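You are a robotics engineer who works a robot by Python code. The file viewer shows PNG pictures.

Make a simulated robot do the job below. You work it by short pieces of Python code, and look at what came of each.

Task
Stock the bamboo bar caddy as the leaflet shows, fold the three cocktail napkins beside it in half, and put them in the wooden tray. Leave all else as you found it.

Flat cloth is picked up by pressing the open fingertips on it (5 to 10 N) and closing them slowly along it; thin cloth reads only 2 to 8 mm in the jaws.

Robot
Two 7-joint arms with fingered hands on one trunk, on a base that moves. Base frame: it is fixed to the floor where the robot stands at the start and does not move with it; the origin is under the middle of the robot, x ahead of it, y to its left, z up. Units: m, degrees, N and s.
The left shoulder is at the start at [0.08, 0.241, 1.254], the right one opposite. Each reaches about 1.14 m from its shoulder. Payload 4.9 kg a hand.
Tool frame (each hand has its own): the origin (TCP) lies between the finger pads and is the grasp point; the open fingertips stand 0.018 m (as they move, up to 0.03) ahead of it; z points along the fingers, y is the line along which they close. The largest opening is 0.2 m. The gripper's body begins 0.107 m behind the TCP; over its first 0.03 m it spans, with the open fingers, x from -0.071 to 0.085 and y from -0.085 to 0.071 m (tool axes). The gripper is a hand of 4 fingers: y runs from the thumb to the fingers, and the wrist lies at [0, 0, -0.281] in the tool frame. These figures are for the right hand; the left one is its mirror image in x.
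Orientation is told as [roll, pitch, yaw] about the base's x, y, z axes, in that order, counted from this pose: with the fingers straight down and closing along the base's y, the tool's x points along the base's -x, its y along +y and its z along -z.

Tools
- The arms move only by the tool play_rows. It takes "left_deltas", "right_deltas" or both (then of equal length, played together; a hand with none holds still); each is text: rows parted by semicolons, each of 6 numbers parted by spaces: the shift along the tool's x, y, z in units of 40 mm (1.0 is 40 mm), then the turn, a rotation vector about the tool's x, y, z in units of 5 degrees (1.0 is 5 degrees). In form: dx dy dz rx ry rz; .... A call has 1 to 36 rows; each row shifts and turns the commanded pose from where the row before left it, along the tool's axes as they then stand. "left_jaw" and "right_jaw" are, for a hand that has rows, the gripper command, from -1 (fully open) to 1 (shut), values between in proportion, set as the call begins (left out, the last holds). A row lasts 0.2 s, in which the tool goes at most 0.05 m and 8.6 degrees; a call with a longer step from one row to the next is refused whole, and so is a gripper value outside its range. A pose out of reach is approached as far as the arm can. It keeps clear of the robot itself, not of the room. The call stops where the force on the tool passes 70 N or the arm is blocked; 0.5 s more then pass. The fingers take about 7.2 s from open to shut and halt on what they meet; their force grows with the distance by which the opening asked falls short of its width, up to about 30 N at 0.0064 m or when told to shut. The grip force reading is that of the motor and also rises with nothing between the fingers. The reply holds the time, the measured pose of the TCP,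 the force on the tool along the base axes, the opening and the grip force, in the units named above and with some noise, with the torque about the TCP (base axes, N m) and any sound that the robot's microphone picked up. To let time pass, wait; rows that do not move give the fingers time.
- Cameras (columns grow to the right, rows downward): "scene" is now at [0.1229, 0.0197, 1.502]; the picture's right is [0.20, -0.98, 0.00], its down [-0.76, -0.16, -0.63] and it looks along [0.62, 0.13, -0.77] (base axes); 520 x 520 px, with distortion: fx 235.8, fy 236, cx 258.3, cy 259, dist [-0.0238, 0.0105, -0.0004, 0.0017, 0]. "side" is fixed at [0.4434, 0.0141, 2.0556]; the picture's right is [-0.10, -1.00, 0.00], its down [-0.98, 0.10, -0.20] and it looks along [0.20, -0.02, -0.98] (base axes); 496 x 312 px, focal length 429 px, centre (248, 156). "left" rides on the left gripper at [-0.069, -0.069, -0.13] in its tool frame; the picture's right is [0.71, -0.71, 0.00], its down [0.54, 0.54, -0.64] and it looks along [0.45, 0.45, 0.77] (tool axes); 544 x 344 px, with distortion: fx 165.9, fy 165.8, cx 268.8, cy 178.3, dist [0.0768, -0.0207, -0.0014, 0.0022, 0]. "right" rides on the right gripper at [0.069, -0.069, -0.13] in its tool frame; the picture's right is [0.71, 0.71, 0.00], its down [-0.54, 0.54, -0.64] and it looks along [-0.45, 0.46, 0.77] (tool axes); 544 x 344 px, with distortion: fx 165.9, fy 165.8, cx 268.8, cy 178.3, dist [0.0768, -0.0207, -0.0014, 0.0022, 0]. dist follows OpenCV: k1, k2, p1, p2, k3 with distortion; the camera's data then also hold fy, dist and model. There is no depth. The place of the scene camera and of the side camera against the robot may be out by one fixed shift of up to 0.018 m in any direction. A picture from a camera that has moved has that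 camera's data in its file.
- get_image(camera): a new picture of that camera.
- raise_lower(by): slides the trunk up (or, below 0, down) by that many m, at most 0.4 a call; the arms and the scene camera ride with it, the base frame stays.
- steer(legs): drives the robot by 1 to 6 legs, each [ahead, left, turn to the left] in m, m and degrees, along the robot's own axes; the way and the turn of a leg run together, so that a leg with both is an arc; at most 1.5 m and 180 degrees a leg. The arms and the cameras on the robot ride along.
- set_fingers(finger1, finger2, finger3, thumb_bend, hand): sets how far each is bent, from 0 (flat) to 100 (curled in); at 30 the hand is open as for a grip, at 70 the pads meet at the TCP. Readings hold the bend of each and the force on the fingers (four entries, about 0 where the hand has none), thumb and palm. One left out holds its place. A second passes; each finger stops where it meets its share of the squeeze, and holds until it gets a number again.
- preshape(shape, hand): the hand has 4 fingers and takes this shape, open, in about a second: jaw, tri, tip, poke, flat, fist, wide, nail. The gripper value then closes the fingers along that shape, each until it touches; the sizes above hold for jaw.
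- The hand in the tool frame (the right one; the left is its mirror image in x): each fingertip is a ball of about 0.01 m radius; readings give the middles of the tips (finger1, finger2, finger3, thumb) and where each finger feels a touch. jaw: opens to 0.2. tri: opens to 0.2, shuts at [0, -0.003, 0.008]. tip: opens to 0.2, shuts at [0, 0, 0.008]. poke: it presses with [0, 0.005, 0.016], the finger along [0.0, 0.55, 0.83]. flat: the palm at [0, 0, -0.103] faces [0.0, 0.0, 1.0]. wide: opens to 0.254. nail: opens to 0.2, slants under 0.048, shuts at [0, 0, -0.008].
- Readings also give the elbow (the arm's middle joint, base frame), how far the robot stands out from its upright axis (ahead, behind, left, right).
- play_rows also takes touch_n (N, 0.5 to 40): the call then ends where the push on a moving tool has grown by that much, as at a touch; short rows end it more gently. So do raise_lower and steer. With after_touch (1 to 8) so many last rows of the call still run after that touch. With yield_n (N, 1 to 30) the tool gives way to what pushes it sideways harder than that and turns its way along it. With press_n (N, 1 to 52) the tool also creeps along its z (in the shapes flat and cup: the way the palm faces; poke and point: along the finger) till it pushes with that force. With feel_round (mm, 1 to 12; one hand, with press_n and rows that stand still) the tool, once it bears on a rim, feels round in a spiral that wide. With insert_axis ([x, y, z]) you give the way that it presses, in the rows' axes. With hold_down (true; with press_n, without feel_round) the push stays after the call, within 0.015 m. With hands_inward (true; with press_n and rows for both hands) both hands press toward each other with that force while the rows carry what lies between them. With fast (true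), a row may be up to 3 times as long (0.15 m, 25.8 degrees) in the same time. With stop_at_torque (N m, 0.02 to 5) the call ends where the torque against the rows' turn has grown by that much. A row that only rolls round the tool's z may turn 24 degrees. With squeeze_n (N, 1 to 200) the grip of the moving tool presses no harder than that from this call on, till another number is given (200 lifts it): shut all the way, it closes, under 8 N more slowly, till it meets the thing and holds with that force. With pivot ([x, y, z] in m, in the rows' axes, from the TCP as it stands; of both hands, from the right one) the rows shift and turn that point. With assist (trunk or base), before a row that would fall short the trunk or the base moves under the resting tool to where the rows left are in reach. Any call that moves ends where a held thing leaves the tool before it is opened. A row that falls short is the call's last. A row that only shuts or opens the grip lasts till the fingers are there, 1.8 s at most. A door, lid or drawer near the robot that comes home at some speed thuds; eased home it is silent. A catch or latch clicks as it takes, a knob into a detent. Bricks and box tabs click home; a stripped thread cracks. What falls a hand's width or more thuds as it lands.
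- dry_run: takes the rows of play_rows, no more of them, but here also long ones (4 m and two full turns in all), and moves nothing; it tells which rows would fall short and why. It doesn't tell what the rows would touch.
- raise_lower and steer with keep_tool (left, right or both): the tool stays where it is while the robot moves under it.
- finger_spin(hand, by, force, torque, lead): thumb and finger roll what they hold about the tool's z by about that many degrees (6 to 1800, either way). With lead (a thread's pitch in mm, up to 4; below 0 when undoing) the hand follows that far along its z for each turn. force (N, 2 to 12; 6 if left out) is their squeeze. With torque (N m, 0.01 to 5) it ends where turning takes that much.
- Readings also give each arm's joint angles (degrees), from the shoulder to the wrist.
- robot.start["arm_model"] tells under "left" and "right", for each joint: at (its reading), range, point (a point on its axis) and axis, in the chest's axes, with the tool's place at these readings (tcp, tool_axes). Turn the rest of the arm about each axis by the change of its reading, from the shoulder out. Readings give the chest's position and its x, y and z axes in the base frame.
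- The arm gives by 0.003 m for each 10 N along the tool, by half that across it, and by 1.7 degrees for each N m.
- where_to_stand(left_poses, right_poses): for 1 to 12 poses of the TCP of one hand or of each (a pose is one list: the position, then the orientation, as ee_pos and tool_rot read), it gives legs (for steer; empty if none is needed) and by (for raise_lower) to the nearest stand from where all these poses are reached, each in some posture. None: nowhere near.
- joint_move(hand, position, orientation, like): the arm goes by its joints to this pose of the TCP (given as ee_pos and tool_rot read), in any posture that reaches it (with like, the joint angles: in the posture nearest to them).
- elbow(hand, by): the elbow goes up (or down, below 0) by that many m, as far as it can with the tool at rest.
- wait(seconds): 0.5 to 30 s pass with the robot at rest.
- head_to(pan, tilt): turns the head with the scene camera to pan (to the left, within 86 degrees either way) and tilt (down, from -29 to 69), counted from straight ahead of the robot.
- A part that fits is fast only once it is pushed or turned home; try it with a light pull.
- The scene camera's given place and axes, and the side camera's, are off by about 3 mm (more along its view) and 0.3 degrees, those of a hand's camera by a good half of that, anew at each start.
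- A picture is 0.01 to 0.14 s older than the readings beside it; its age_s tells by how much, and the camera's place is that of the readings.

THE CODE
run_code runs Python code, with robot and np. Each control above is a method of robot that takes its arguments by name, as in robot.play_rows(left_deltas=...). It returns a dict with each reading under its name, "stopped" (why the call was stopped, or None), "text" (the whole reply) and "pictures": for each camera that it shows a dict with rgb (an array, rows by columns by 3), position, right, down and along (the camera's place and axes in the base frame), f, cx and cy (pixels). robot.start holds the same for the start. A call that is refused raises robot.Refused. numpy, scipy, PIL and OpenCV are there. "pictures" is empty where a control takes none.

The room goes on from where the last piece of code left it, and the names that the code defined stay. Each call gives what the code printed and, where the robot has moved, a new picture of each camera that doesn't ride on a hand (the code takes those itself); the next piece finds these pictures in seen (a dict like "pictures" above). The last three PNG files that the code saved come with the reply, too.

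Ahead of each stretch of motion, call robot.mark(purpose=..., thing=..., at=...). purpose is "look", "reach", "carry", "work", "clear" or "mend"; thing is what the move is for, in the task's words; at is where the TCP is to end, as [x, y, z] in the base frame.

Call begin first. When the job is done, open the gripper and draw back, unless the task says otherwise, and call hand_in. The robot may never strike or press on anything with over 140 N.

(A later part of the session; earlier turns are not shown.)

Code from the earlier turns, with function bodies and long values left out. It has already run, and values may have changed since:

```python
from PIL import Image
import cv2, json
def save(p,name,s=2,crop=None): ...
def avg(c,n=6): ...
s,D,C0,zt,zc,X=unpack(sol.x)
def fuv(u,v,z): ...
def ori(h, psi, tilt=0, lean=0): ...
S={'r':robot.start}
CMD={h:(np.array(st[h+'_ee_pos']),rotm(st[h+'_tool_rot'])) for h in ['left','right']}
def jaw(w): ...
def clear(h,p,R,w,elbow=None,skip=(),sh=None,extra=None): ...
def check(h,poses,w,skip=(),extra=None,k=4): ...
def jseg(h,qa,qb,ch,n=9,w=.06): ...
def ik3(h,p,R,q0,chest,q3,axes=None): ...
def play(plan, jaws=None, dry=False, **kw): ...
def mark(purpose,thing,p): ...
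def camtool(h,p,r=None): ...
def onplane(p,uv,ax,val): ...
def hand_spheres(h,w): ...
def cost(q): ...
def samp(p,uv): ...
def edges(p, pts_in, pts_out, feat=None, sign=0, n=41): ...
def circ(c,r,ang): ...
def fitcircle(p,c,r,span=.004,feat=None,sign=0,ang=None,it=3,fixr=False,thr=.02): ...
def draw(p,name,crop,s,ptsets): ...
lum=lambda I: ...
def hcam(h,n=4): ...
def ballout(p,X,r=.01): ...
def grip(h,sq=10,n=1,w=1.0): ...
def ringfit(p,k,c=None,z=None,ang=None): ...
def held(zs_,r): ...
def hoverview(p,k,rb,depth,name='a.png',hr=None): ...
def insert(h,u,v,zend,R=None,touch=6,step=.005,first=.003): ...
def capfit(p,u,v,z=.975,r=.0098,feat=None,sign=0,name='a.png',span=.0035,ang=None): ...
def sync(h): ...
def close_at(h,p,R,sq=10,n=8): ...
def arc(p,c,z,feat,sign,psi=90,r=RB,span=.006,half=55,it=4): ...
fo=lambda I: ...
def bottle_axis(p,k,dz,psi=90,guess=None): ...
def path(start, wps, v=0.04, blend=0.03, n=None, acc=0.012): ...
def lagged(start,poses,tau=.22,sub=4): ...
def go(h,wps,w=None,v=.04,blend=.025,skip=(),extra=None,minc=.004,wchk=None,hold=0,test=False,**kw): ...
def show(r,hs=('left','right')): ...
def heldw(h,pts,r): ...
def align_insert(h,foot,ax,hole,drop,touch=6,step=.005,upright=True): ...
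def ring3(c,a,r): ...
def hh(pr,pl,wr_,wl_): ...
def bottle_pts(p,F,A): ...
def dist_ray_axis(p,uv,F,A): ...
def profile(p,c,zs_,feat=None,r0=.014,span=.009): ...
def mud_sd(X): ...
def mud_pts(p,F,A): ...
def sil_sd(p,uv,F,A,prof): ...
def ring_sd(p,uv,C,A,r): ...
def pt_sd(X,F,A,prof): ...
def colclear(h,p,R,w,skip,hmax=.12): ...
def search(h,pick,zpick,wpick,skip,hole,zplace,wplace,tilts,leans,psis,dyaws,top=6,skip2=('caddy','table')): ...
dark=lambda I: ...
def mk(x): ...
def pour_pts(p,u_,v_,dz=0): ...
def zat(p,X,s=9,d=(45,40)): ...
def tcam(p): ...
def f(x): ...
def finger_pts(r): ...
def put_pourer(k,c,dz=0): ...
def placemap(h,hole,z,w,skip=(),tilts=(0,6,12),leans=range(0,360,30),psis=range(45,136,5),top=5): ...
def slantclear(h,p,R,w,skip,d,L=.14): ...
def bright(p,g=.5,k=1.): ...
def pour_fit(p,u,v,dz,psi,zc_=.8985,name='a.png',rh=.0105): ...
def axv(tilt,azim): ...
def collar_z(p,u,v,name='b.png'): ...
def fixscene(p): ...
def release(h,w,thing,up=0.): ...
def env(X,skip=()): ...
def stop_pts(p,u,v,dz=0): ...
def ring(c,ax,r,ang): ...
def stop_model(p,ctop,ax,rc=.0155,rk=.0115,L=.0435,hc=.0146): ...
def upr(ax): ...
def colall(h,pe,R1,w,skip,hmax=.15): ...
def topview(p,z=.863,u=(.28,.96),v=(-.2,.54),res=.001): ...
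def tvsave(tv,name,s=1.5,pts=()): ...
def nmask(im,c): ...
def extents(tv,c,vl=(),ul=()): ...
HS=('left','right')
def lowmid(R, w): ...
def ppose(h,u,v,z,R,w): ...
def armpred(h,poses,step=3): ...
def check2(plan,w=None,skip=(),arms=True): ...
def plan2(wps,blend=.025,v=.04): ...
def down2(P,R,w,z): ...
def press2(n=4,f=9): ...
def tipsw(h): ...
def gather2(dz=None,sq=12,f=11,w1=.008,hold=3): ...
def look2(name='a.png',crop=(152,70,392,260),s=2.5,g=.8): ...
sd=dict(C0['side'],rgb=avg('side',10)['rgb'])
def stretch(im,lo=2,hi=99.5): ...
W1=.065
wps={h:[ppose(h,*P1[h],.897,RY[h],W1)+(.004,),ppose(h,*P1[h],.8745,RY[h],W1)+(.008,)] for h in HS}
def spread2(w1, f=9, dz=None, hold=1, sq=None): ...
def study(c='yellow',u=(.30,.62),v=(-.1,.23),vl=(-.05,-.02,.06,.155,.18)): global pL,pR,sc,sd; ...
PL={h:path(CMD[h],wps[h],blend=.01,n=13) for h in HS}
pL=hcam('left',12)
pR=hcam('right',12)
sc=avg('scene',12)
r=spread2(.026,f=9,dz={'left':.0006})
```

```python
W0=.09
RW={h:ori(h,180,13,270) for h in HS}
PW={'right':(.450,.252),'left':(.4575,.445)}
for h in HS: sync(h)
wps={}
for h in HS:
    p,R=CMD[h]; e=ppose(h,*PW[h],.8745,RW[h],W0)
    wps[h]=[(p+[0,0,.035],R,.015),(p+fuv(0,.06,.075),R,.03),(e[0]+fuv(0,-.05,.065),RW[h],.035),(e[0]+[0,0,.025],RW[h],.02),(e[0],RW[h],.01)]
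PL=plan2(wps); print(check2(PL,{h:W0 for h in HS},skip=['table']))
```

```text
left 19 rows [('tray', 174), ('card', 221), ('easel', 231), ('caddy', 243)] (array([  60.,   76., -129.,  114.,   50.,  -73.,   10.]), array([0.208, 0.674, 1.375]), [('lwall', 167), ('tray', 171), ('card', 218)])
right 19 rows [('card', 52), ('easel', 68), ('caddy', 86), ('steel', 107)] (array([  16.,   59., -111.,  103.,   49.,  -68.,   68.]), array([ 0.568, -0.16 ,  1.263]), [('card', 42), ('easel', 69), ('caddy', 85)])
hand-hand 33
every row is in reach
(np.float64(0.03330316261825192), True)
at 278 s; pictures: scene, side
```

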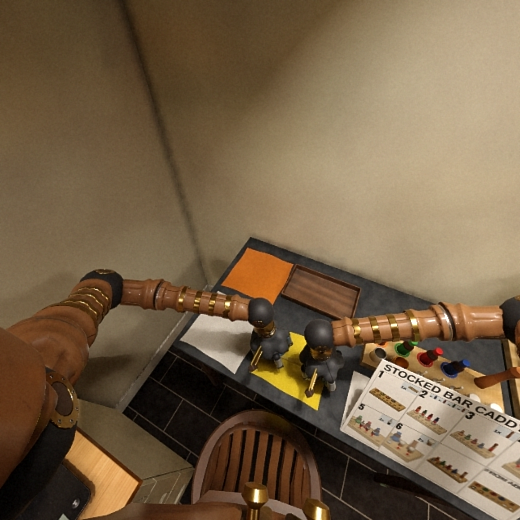

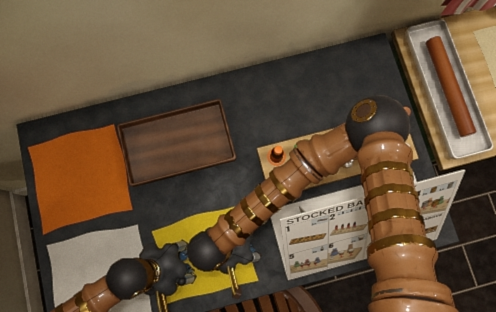

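```python
for h in HS:
    p,R=CMD[h]; e=ppose(h,*PW[h],.886,RW[h],W0)
    wps[h]=[(p+[0,0,.035],R,.015),(p+fuv(0,.06,.075),R,.03),(e[0]+fuv(0,-.05,.055),RW[h],.035),(e[0]+[0,0,.018],RW[h],.02),(e[0],RW[h],.012)]
PL=plan2(wps)
mark('reach','white cocktail napkin',ppose('right',*PW['right'],.872,RW['right'],W0)[0])
r=play(PL,{h:jaw(W0) for h in HS}); show(r)
for h in HS: print(tipsw(h))
a=study(u=(.29,.62),v=(.19,.52))
for T in a[:2]:
    try: extents(T,'white',(.25,.35,.445))
    except Exception as e: print(e)
sdY=sd; save(topview(sd,z=.864,u=(.30,.62),v=(-.1,.23),res=.0005)[0],'c.png',1)
```

```text
t 282.5 stopped: 
left uvz [0.4583 0.4832 0.8986] err [ 0.4  2.2 -3.9] [-0.2  0.  -0. ] F [-0.2, 1.8, 0.3] w 0.0896 ff [0.0, 0.0, 0.0, 0.1, 0.0, 0.0]
   q [60.9, 76.3, -128.5, 115.6, 49.4, -74.0, 10.2] elbow [0.205 0.68  1.377]
right uvz [0.4494 0.2916 0.8992] err [-1.2  3.3 -3.3] [-0.  -0.  -0.2] F [0.6, -1.4, 1.3] w 0.0902 ff [0.0, 0.0, 0.0, 0.0, 0.1, 0.0]
   q [16.2, 58.4, -110.4, 104.9, 48.3, -69.2, 68.7] elbow [ 0.569 -0.161  1.262]
[[0.4201 0.4473 0.8821]
 [0.4961 0.4478 0.8829]
 [0.4966 0.5222 0.8982]
 [0.4192 0.5228 0.8996]]
[[0.4107 0.3311 0.9002]
 [0.4879 0.3317 0.9004]
 [0.4886 0.256  0.8826]
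 [0.4105 0.2556 0.8825]]
white u 0.344-0.582 v 0.323-0.482 area 0.0167
  v=0.350: u 0.3470-0.4070 mid 0.3770
  v=0.445: u 0.3470-0.4900 mid 0.4151
white u 0.334-0.416 v 0.305-0.483 area 0.0100
  v=0.350: u 0.3360-0.3800 mid 0.3580
  v=0.445: u 0.3380-0.3870 mid 0.3625
at 283 s; pictures: scene, side, a.png, b.png, c.png
```

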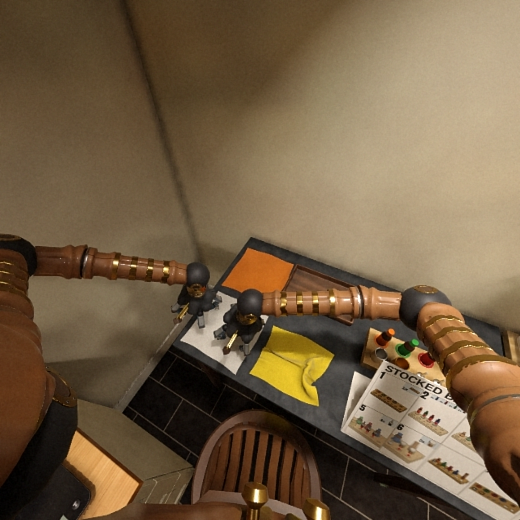

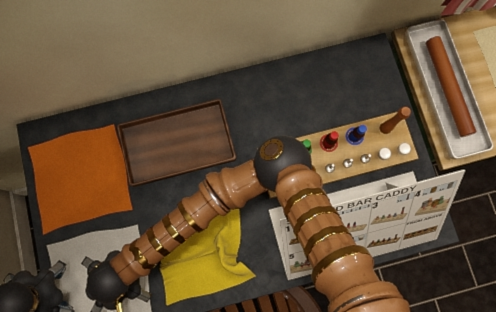

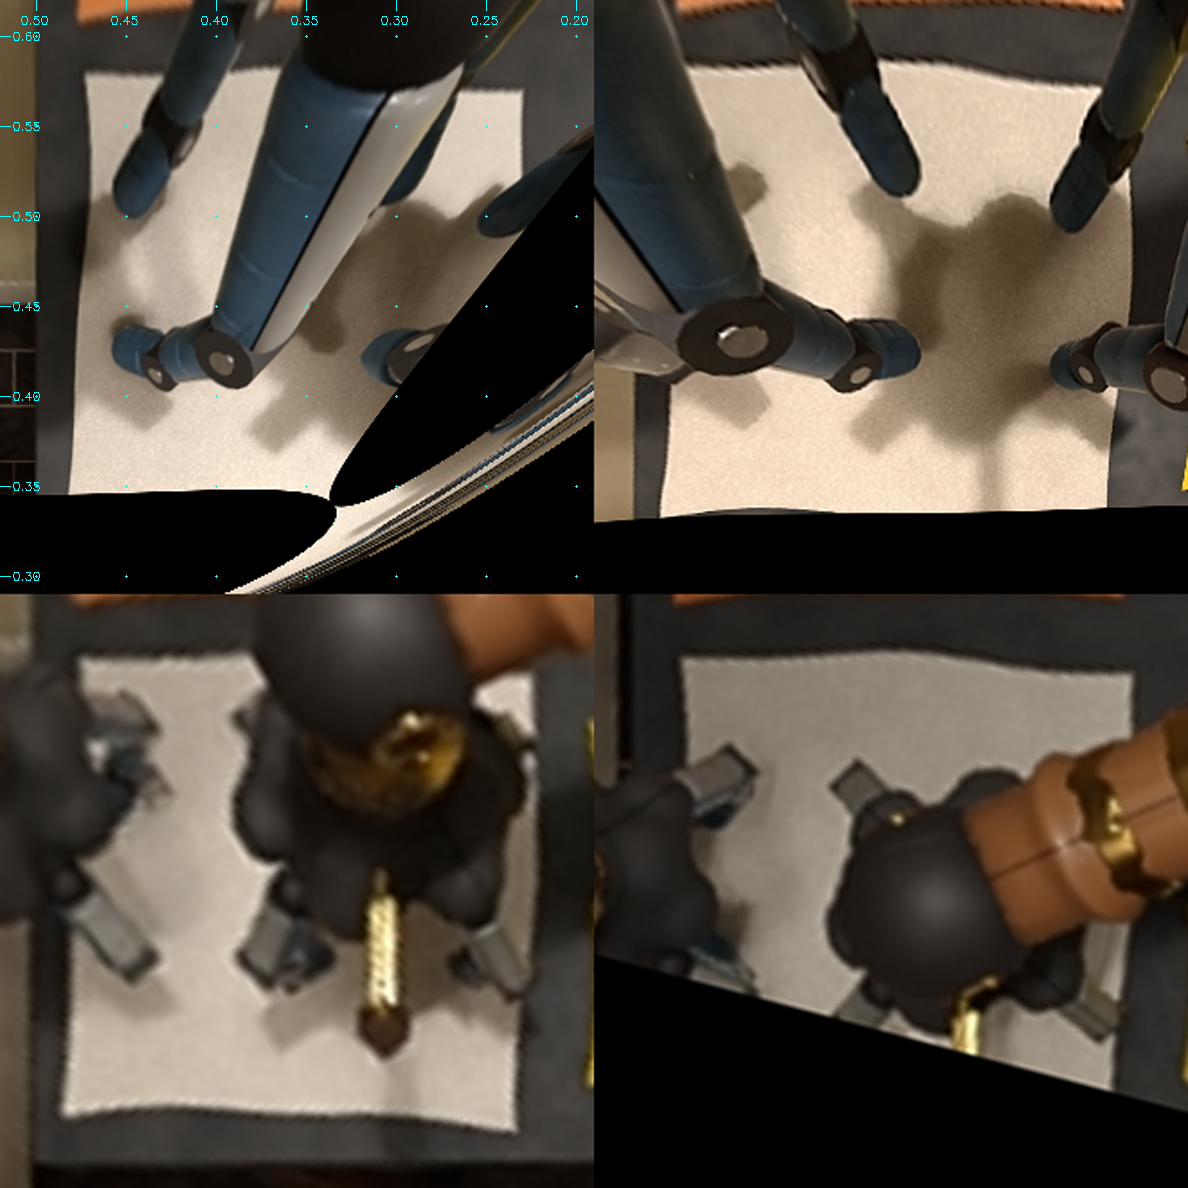

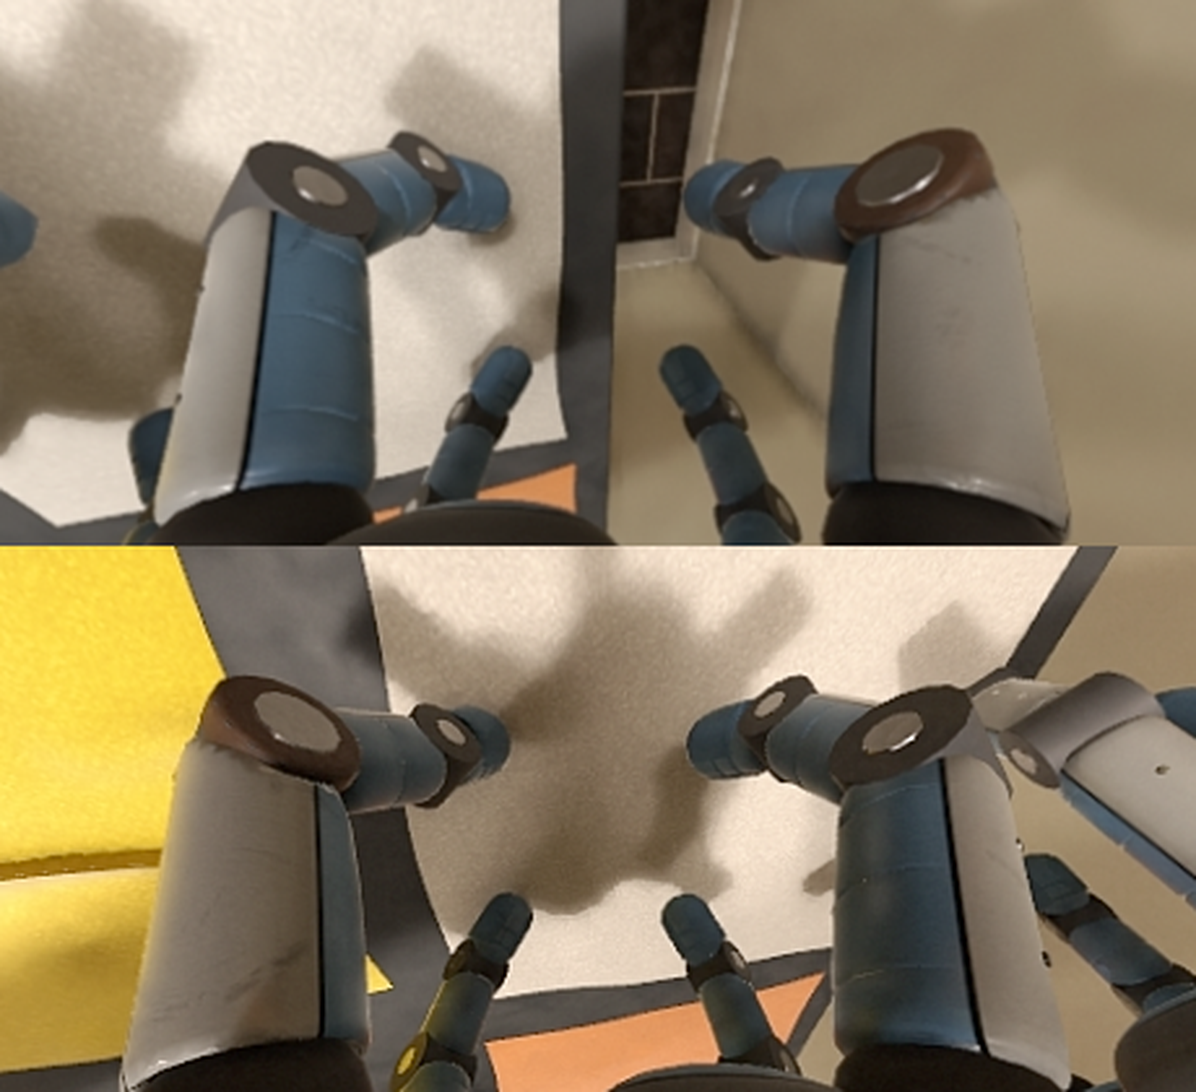

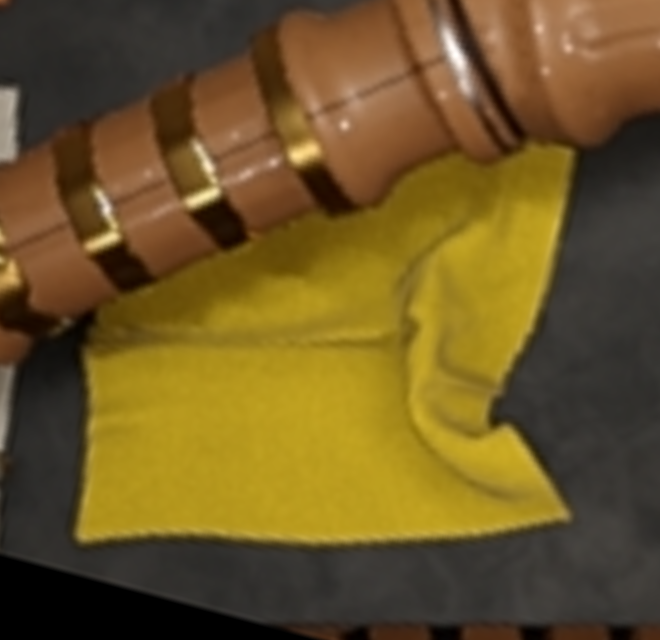

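```python
sc=avg('scene',12); save(sc,'a.png',10,(240,318,345,415)); sd=dict(C0['side'],rgb=avg('side',12)['rgb']); save(sd,'b.png',10,(155,200,265,312))
pR=hcam('right',8); save(pR,'c.png',5,(0,20,200,260))
```

```text
at 283 s; pictures: a.png, b.png, c.png
```

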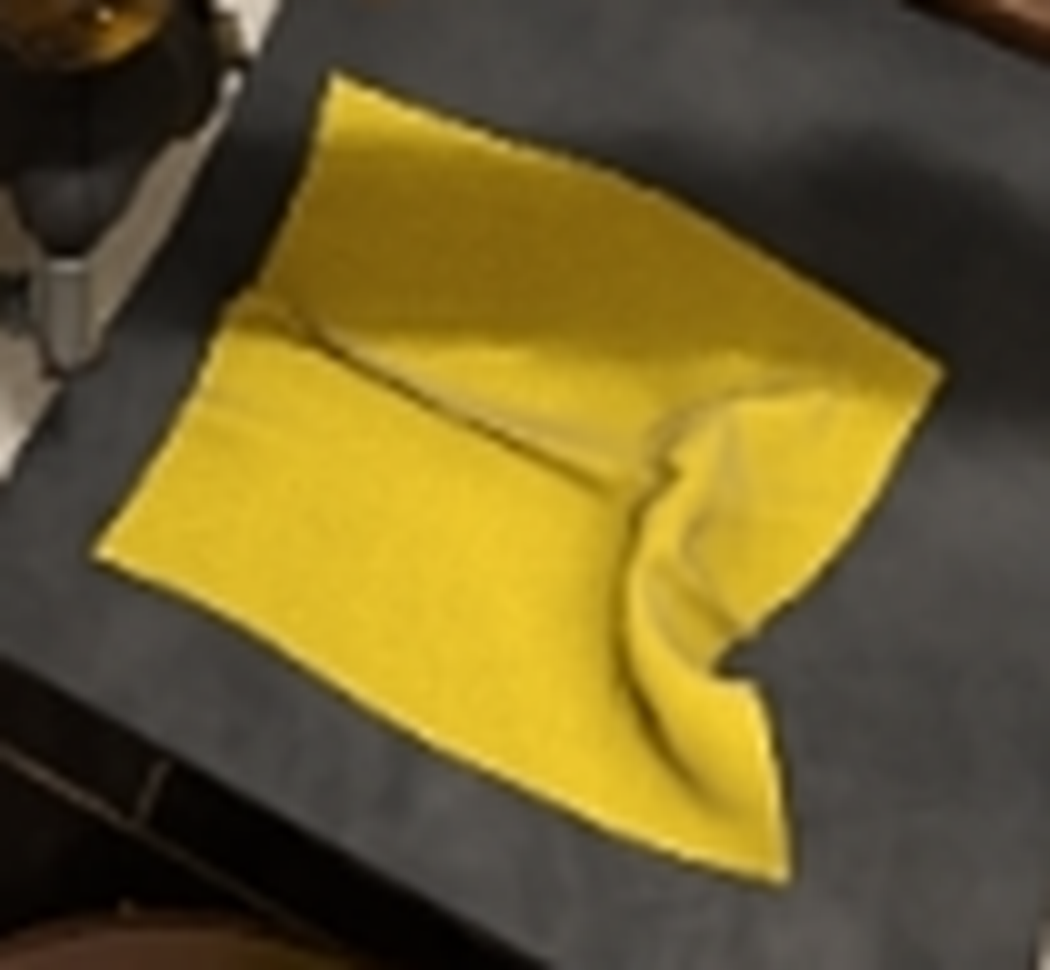

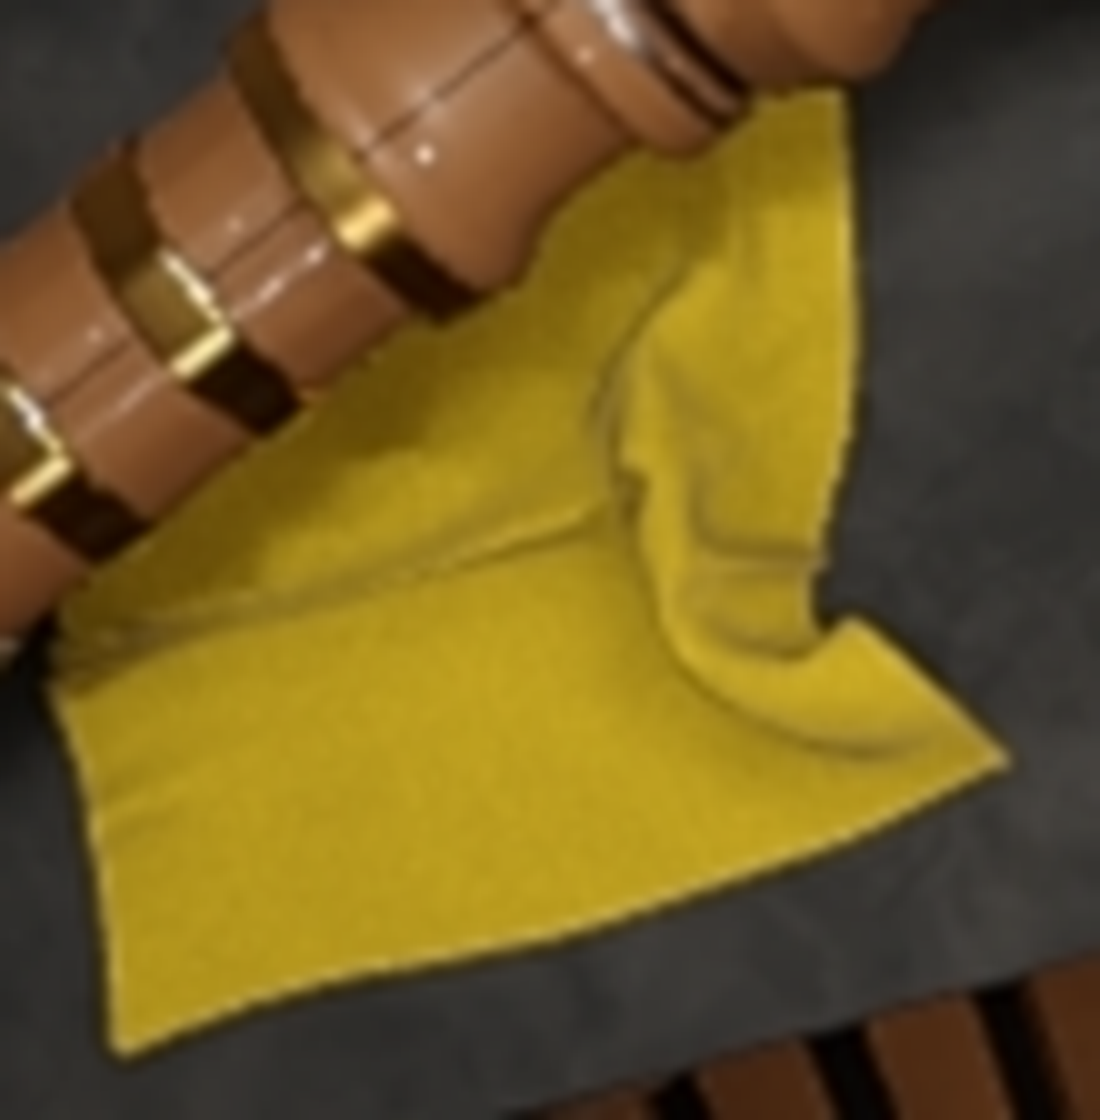

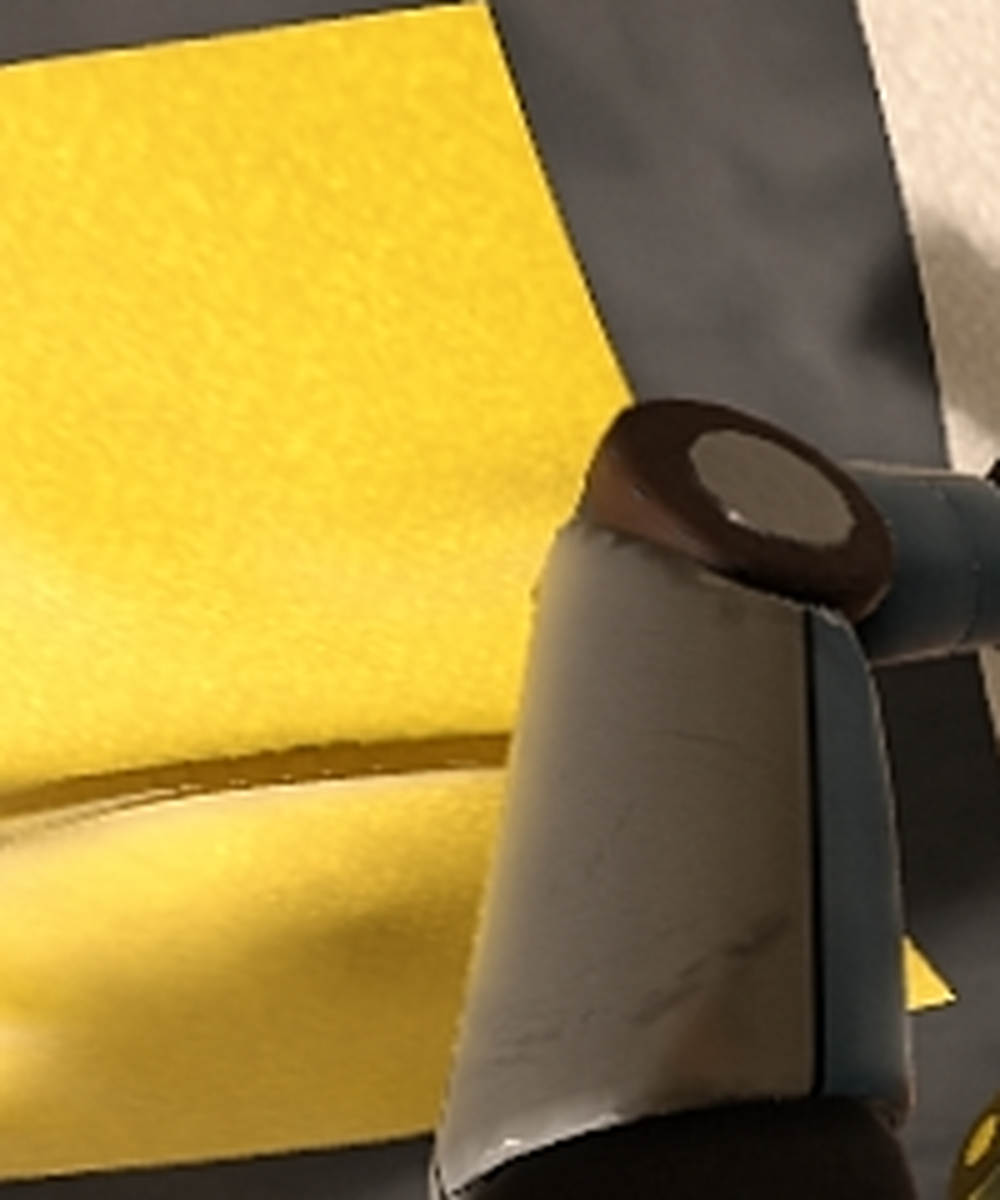

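```python
r=down2(PW,RW,W0,.8745); r=press2(4,8); show(r)
for h in HS: print(tipsw(h))
def spread2(w1,f=9,dz=None,hold=1,sq=None,lead=1):
    plan={}; st={}
    for h in HS:
        sync(h); p,R=CMD[h]; w0=S['r'][h+'_gripper_width']; st[h]=(p+R@lowmid(R,w0),R,w0)
    n=max(int(np.ceil(abs(x[2]-w1)/.0278/.2)) for x in st.values())
    for h,(m,R,w0) in st.items():
        d=(dz or {}).get(h,0)
        plan[h]=[(m-[0,0,d*min(1,(i+1)/2)]-R@lowmid(R,w0+np.sign(w1-w0)*min(abs(w1-w0),.0278*.2*(i+1+lead))),R) for i in range(n+hold)]
    kw={} if sq is None else {'squeeze_n':sq}
    return play(plan,{h:jaw(w1) for h in HS},press_n=f,**kw)
mark('work','white cocktail napkin',fuv(.45,.275,.885))
r=spread2(.055,f=9); show(r)
for h in HS: print(tipsw(h))
a=study(u=(.29,.62),v=(.19,.52))
Image.fromarray(np.hstack([bright(p,.9)['rgb'][100:220,205:345] for p in (pL,pR)])).resize((1400,600),Image.BICUBIC).save('c.png')
```

```text
t 284.4 stopped: 
left uvz [0.4575 0.4809 0.8875] err [0. 0. 0.] [0. 0. 0.] F [-1.2, -0.1, 5.5] w 0.09 ff [2.4, 2.9, 0.0, 0.0, 0.1, 0.1]
   q [60.6, 75.3, -129.1, 114.3, 48.9, -73.6, 9.9] elbow [0.206 0.677 1.37 ]
right uvz [0.4493 0.2884 0.8891] err [0. 0. 0.] [0. 0. 0.] F [0.8, -3.9, 4.7] w 0.0904 ff [0.0, 0.0, 0.6, 0.1, 2.1, 0.0]
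   q [16.4, 57.7, -111.0, 103.9, 47.9, -68.5, 68.1] elbow [ 0.566 -0.163  1.257]
[[0.4184 0.447  0.8717]
 [0.4952 0.4454 0.8717]
 [0.4958 0.5198 0.8868]
 [0.4185 0.5206 0.8886]]
[[0.4106 0.3279 0.8901]
 [0.4878 0.3286 0.8902]
 [0.4887 0.253  0.8725]
 [0.4105 0.2524 0.8725]]
t 286.5 stopped: 
left uvz [0.4576 0.4728 0.8813] err [0. 0. 0.] [0. 0. 0.] F [-1.7, 2.2, 13.7] w 0.054 ff [4.2, 3.2, 0.1, 0.0, 0.0, 0.1]
   q [59.9, 74.2, -129.3, 113.9, 48.2, -74.0, 10.7] elbow [0.21  0.673 1.362]
right uvz [0.4508 0.2789 0.8839] err [0. 0. 0.] [0. 0. 0.] F [2.8, 2.3, 14.1] w 0.0538 ff [0.0, 0.0, 3.4, 0.1, 8.5, 0.1]
   q [18.0, 57.4, -112.1, 104.5, 47.1, -68.1, 67.7] elbow [ 0.565 -0.173  1.255]
[[0.4364 0.4518 0.8719]
 [0.4788 0.451  0.8714]
 [0.4839 0.5002 0.8787]
 [0.4308 0.4998 0.8793]]
[[0.4248 0.3056 0.8818]
 [0.4769 0.3057 0.8825]
 [0.4765 0.2567 0.8719]
 [0.4284 0.2585 0.8732]]
at 287 s; pictures: scene, side, a.png, b.png, c.png
```

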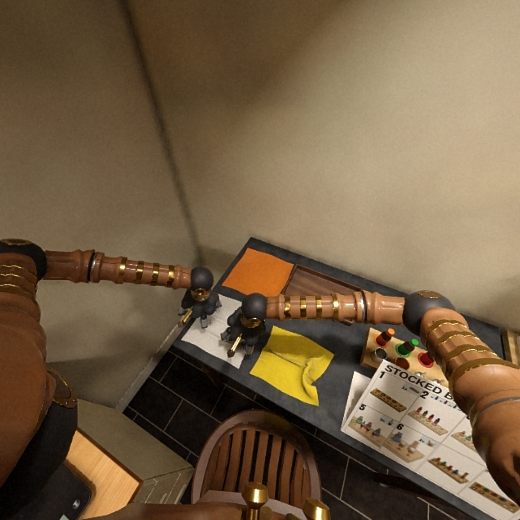

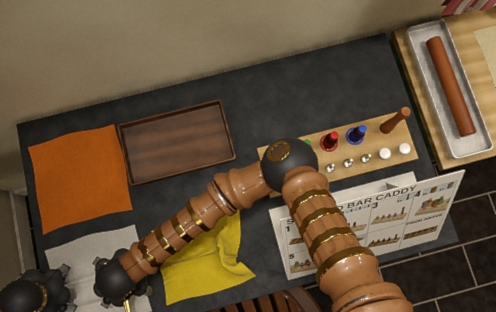

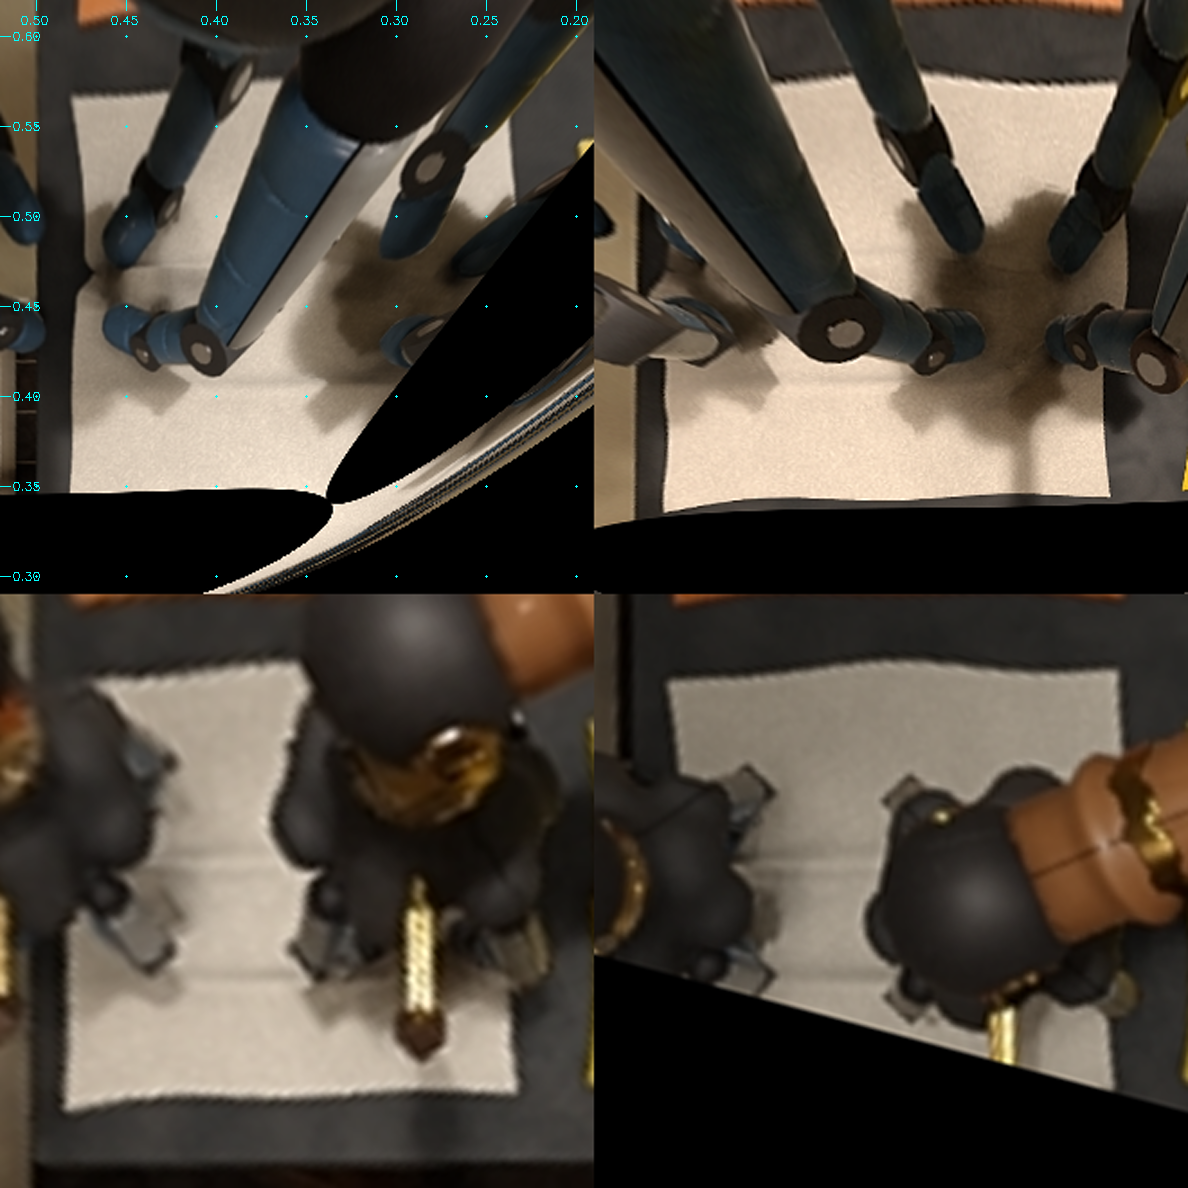

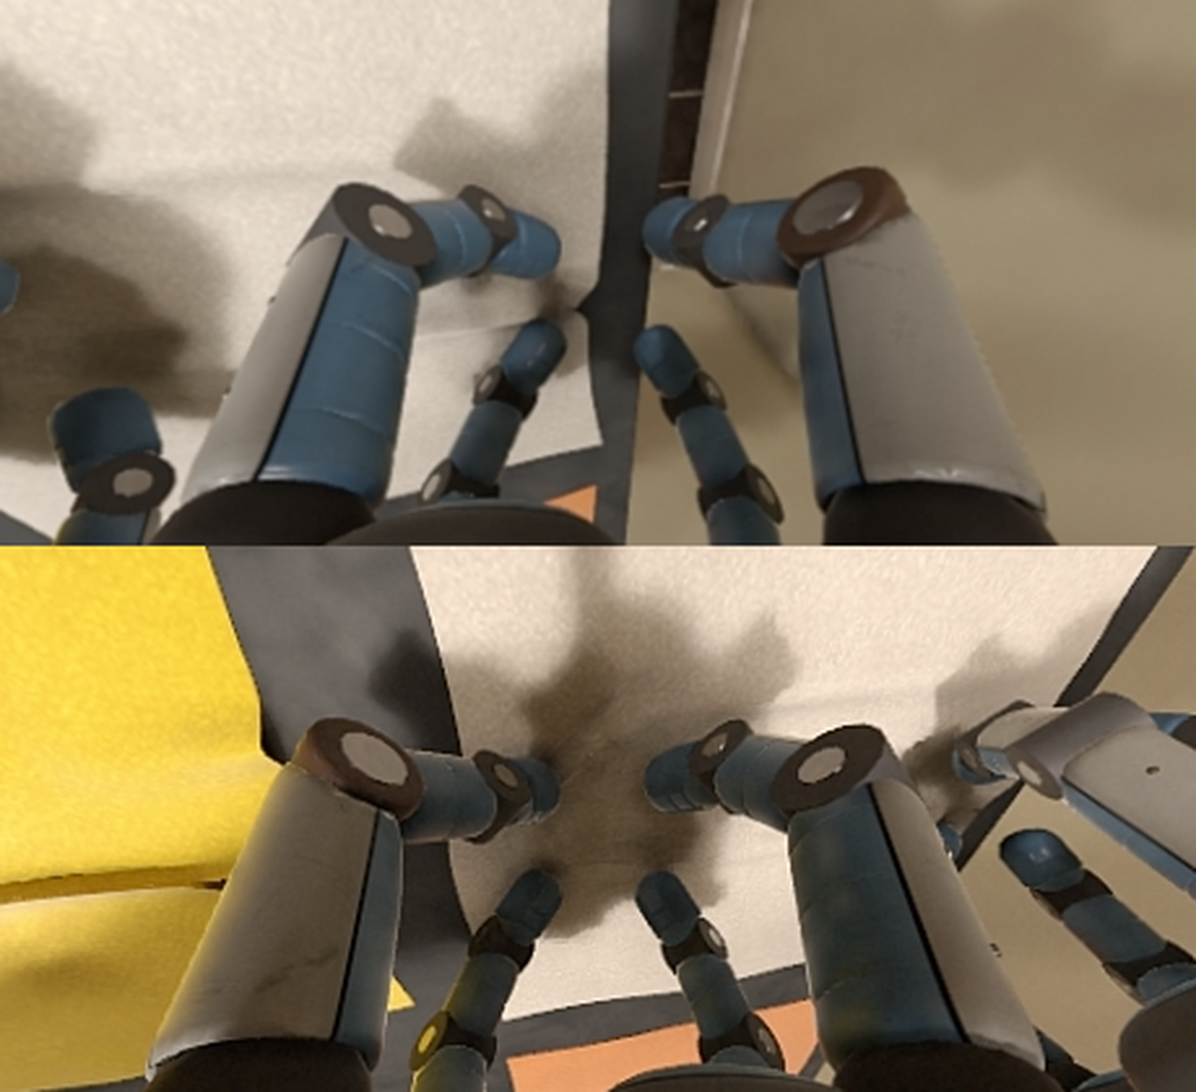

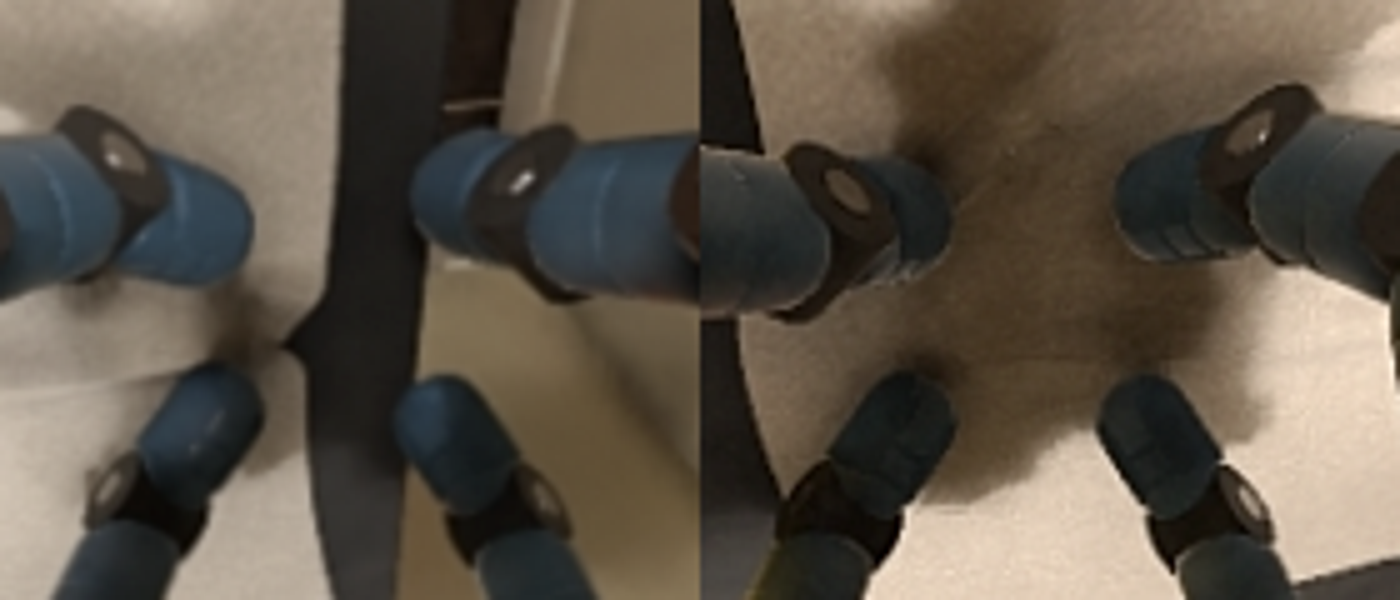

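```python
pL=hcam('left',16); pR=hcam('right',16)
from scipy.ndimage import gaussian_filter as gf, uniform_filter as uf
def sweep(pa,pb,u,v,zs,res=.0007,win=17,off=(0,0)):
    out=[]
    for z in zs:
        A=topview(pa,z,u,v,res)[0].astype(float).mean(2); B=topview(pb,z,(u[0]+off[0],u[1]+off[0]),(v[0]+off[1],v[1]+off[1]),res)[0].astype(float).mean(2)
        n0,n1=min(A.shape[0],B.shape[0]),min(A.shape[1],B.shape[1]); A=np.log(A[:n0,:n1]+5); B=np.log(B[:n0,:n1]+5)
        A=gf(A,.8)-gf(A,4); B=gf(B,.8)-gf(B,4)
        out.append(uf(A*B,win)/np.sqrt(uf(A*A,win)*uf(B*B,win)+1e-12))
    return np.array(out)
zs=np.arange(.858,.890,.001)
best=[]
for du in np.arange(-.001,.0061,.001):
    C=sweep(pL,pR,(.355,.395),(.33,.42),zs[:12],off=(du,0)); m=C.mean((1,2)); best.append((round(m.max(),3),round(du,4),round(zs[m.argmax()],4)))
print(sorted(best)[::-1][:3]); du=sorted(best)[-1][1]
C=sweep(pL,pR,(.35,.56),(.28,.46),zs,off=(du,0)); Z=zs[C.argmax(0)]; Q=C.max(0)
col=cv2.applyColorMap(np.clip((Z-.858)/.032*255,0,255).astype(np.uint8),cv2.COLORMAP_JET)[...,::-1].copy(); col[Q<.5]=0
A=topview(pL,.864,(.35,.56),(.28,.46),.0007); B=topview(pR,.864,(.35,.56),(.28,.46),.0007); n0,n1=col.shape[:2]
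tvsave((np.hstack([A[0][:n0,:n1],B[0][:n0,:n1],col]),A[1],A[2]),'a.png',2)
```

```text
[(np.float64(0.508), np.float64(0.0), np.float64(0.861)), (np.float64(0.425), np.float64(0.001), np.float64(0.861)), (np.float64(0.203), np.float64(-0.001), np.float64(0.861))]
at 287 s; pictures: a.png
```

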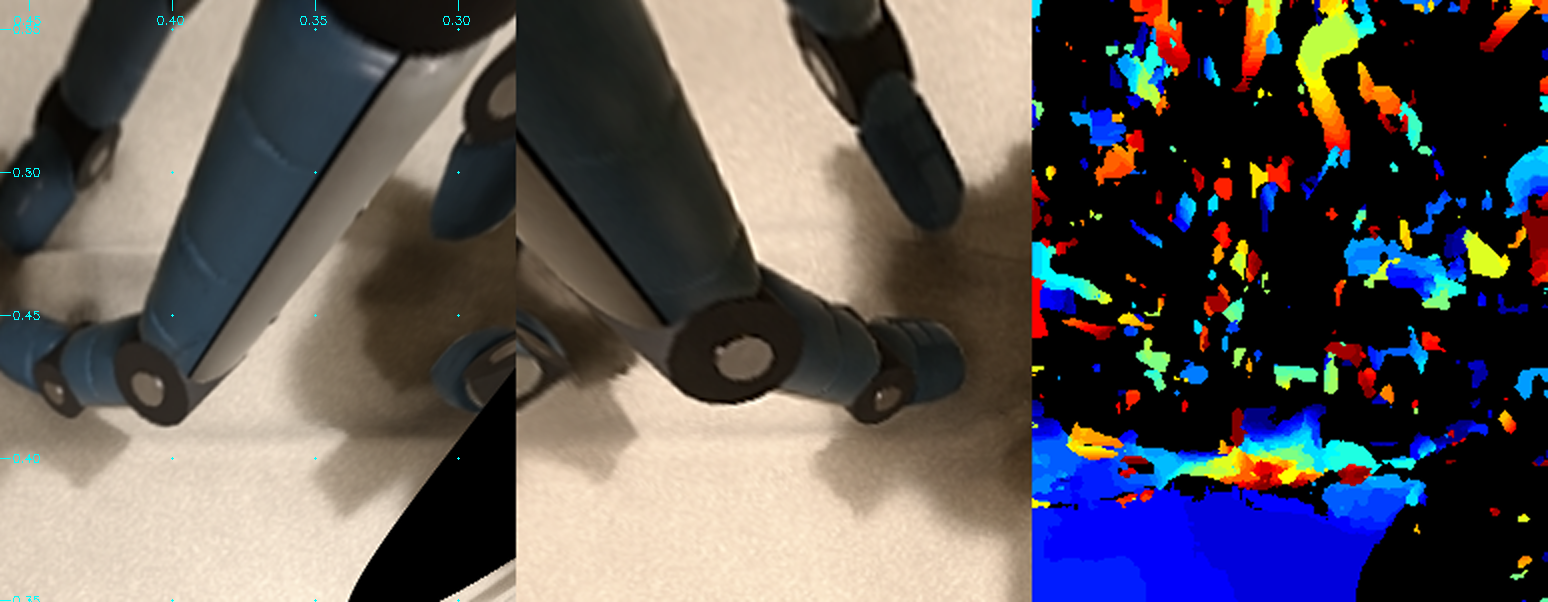

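```python
RL={h:ori(h,180,0,0) for h in HS}; W0=.085
def lpose(u,v,z,R): return (fuv(u,v,z)-R[:,2]*.008,R)
for h in HS: sync(h)
tg={'right':lpose(.457,.274,.888,RL['right']),'left':lpose(.453,.445,.897,RL['left'])}
wps={h:[(CMD[h][0]+[0,0,.018],CMD[h][1],.01),(tg[h][0]+[0,0,.004],tg[h][1],.018),tg[h]+(.008,)] for h in HS}
PL=plan2(wps,blend=.01); ok=check2(PL,{h:W0 for h in HS},skip=['table']); print(ok)
assert ok[0]>.008 and ok[1]
mark('mend','white cocktail napkin',lpose(.457,.274,.872,RL['right'])[0])
r=play(PL,{h:jaw(W0) for h in HS}); show(r)
for h in HS: print(tipsw(h))
a=study(u=(.29,.62),v=(.19,.52))
```

```text
left 7 rows [('tray', 238), ('lwall', 402), ('wall', 428), ('card', 488)] (array([  65.,   75., -126.,  115.,   59.,  -66.,    1.]), array([0.171, 0.687, 1.37 ]), [('lwall', 158), ('tray', 247), ('wall', 428)])
right 7 rows [('tray', 158), ('card', 295), ('easel', 339), ('caddy', 352)] (array([   9.,   61., -107.,   97.,   58.,  -79.,   67.]), array([ 0.571, -0.112,  1.279]), [('card', 62), ('tray', 164), ('orange_c', 198)])
hand-hand 30
every row is in reach
(np.float64(0.030209868880281824), True)
t 288.4 stopped: 
left uvz [0.4533 0.4436 0.9003] err [ 0.5 -1.3 -4.7] [0.4 0.1 0. ] F [0.3, -0.9, -1.1] w 0.0846 ff [0.0, 0.0, 0.0, 0.0, 0.0, 0.0]
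   q [65.4, 74.7, -126.2, 115.8, 57.7, -66.9, 2.3] elbow [0.173 0.686 1.368]
right uvz [0.4564 0.2728 0.8915] err [-0.4 -1.3 -4.5] [0.1 0.3 0.3] F [0.3, -2.7, 0.8] w 0.0832 ff [0.0, 0.0, 0.0, 0.1, 0.0, 0.0]
   q [9.4, 60.2, -107.9, 98.2, 57.3, -78.6, 67.2] elbow [ 0.571 -0.116  1.276]
[[0.4165 0.4072 0.8921]
 [0.4912 0.4061 0.8916]
 [0.4902 0.4802 0.8921]
 [0.4157 0.481  0.8927]]
[[0.4195 0.3099 0.8838]
 [0.4931 0.3098 0.883 ]
 [0.4929 0.2352 0.8829]
 [0.4193 0.2355 0.8824]]
at 288 s; pictures: scene, side, a.png, b.png
```

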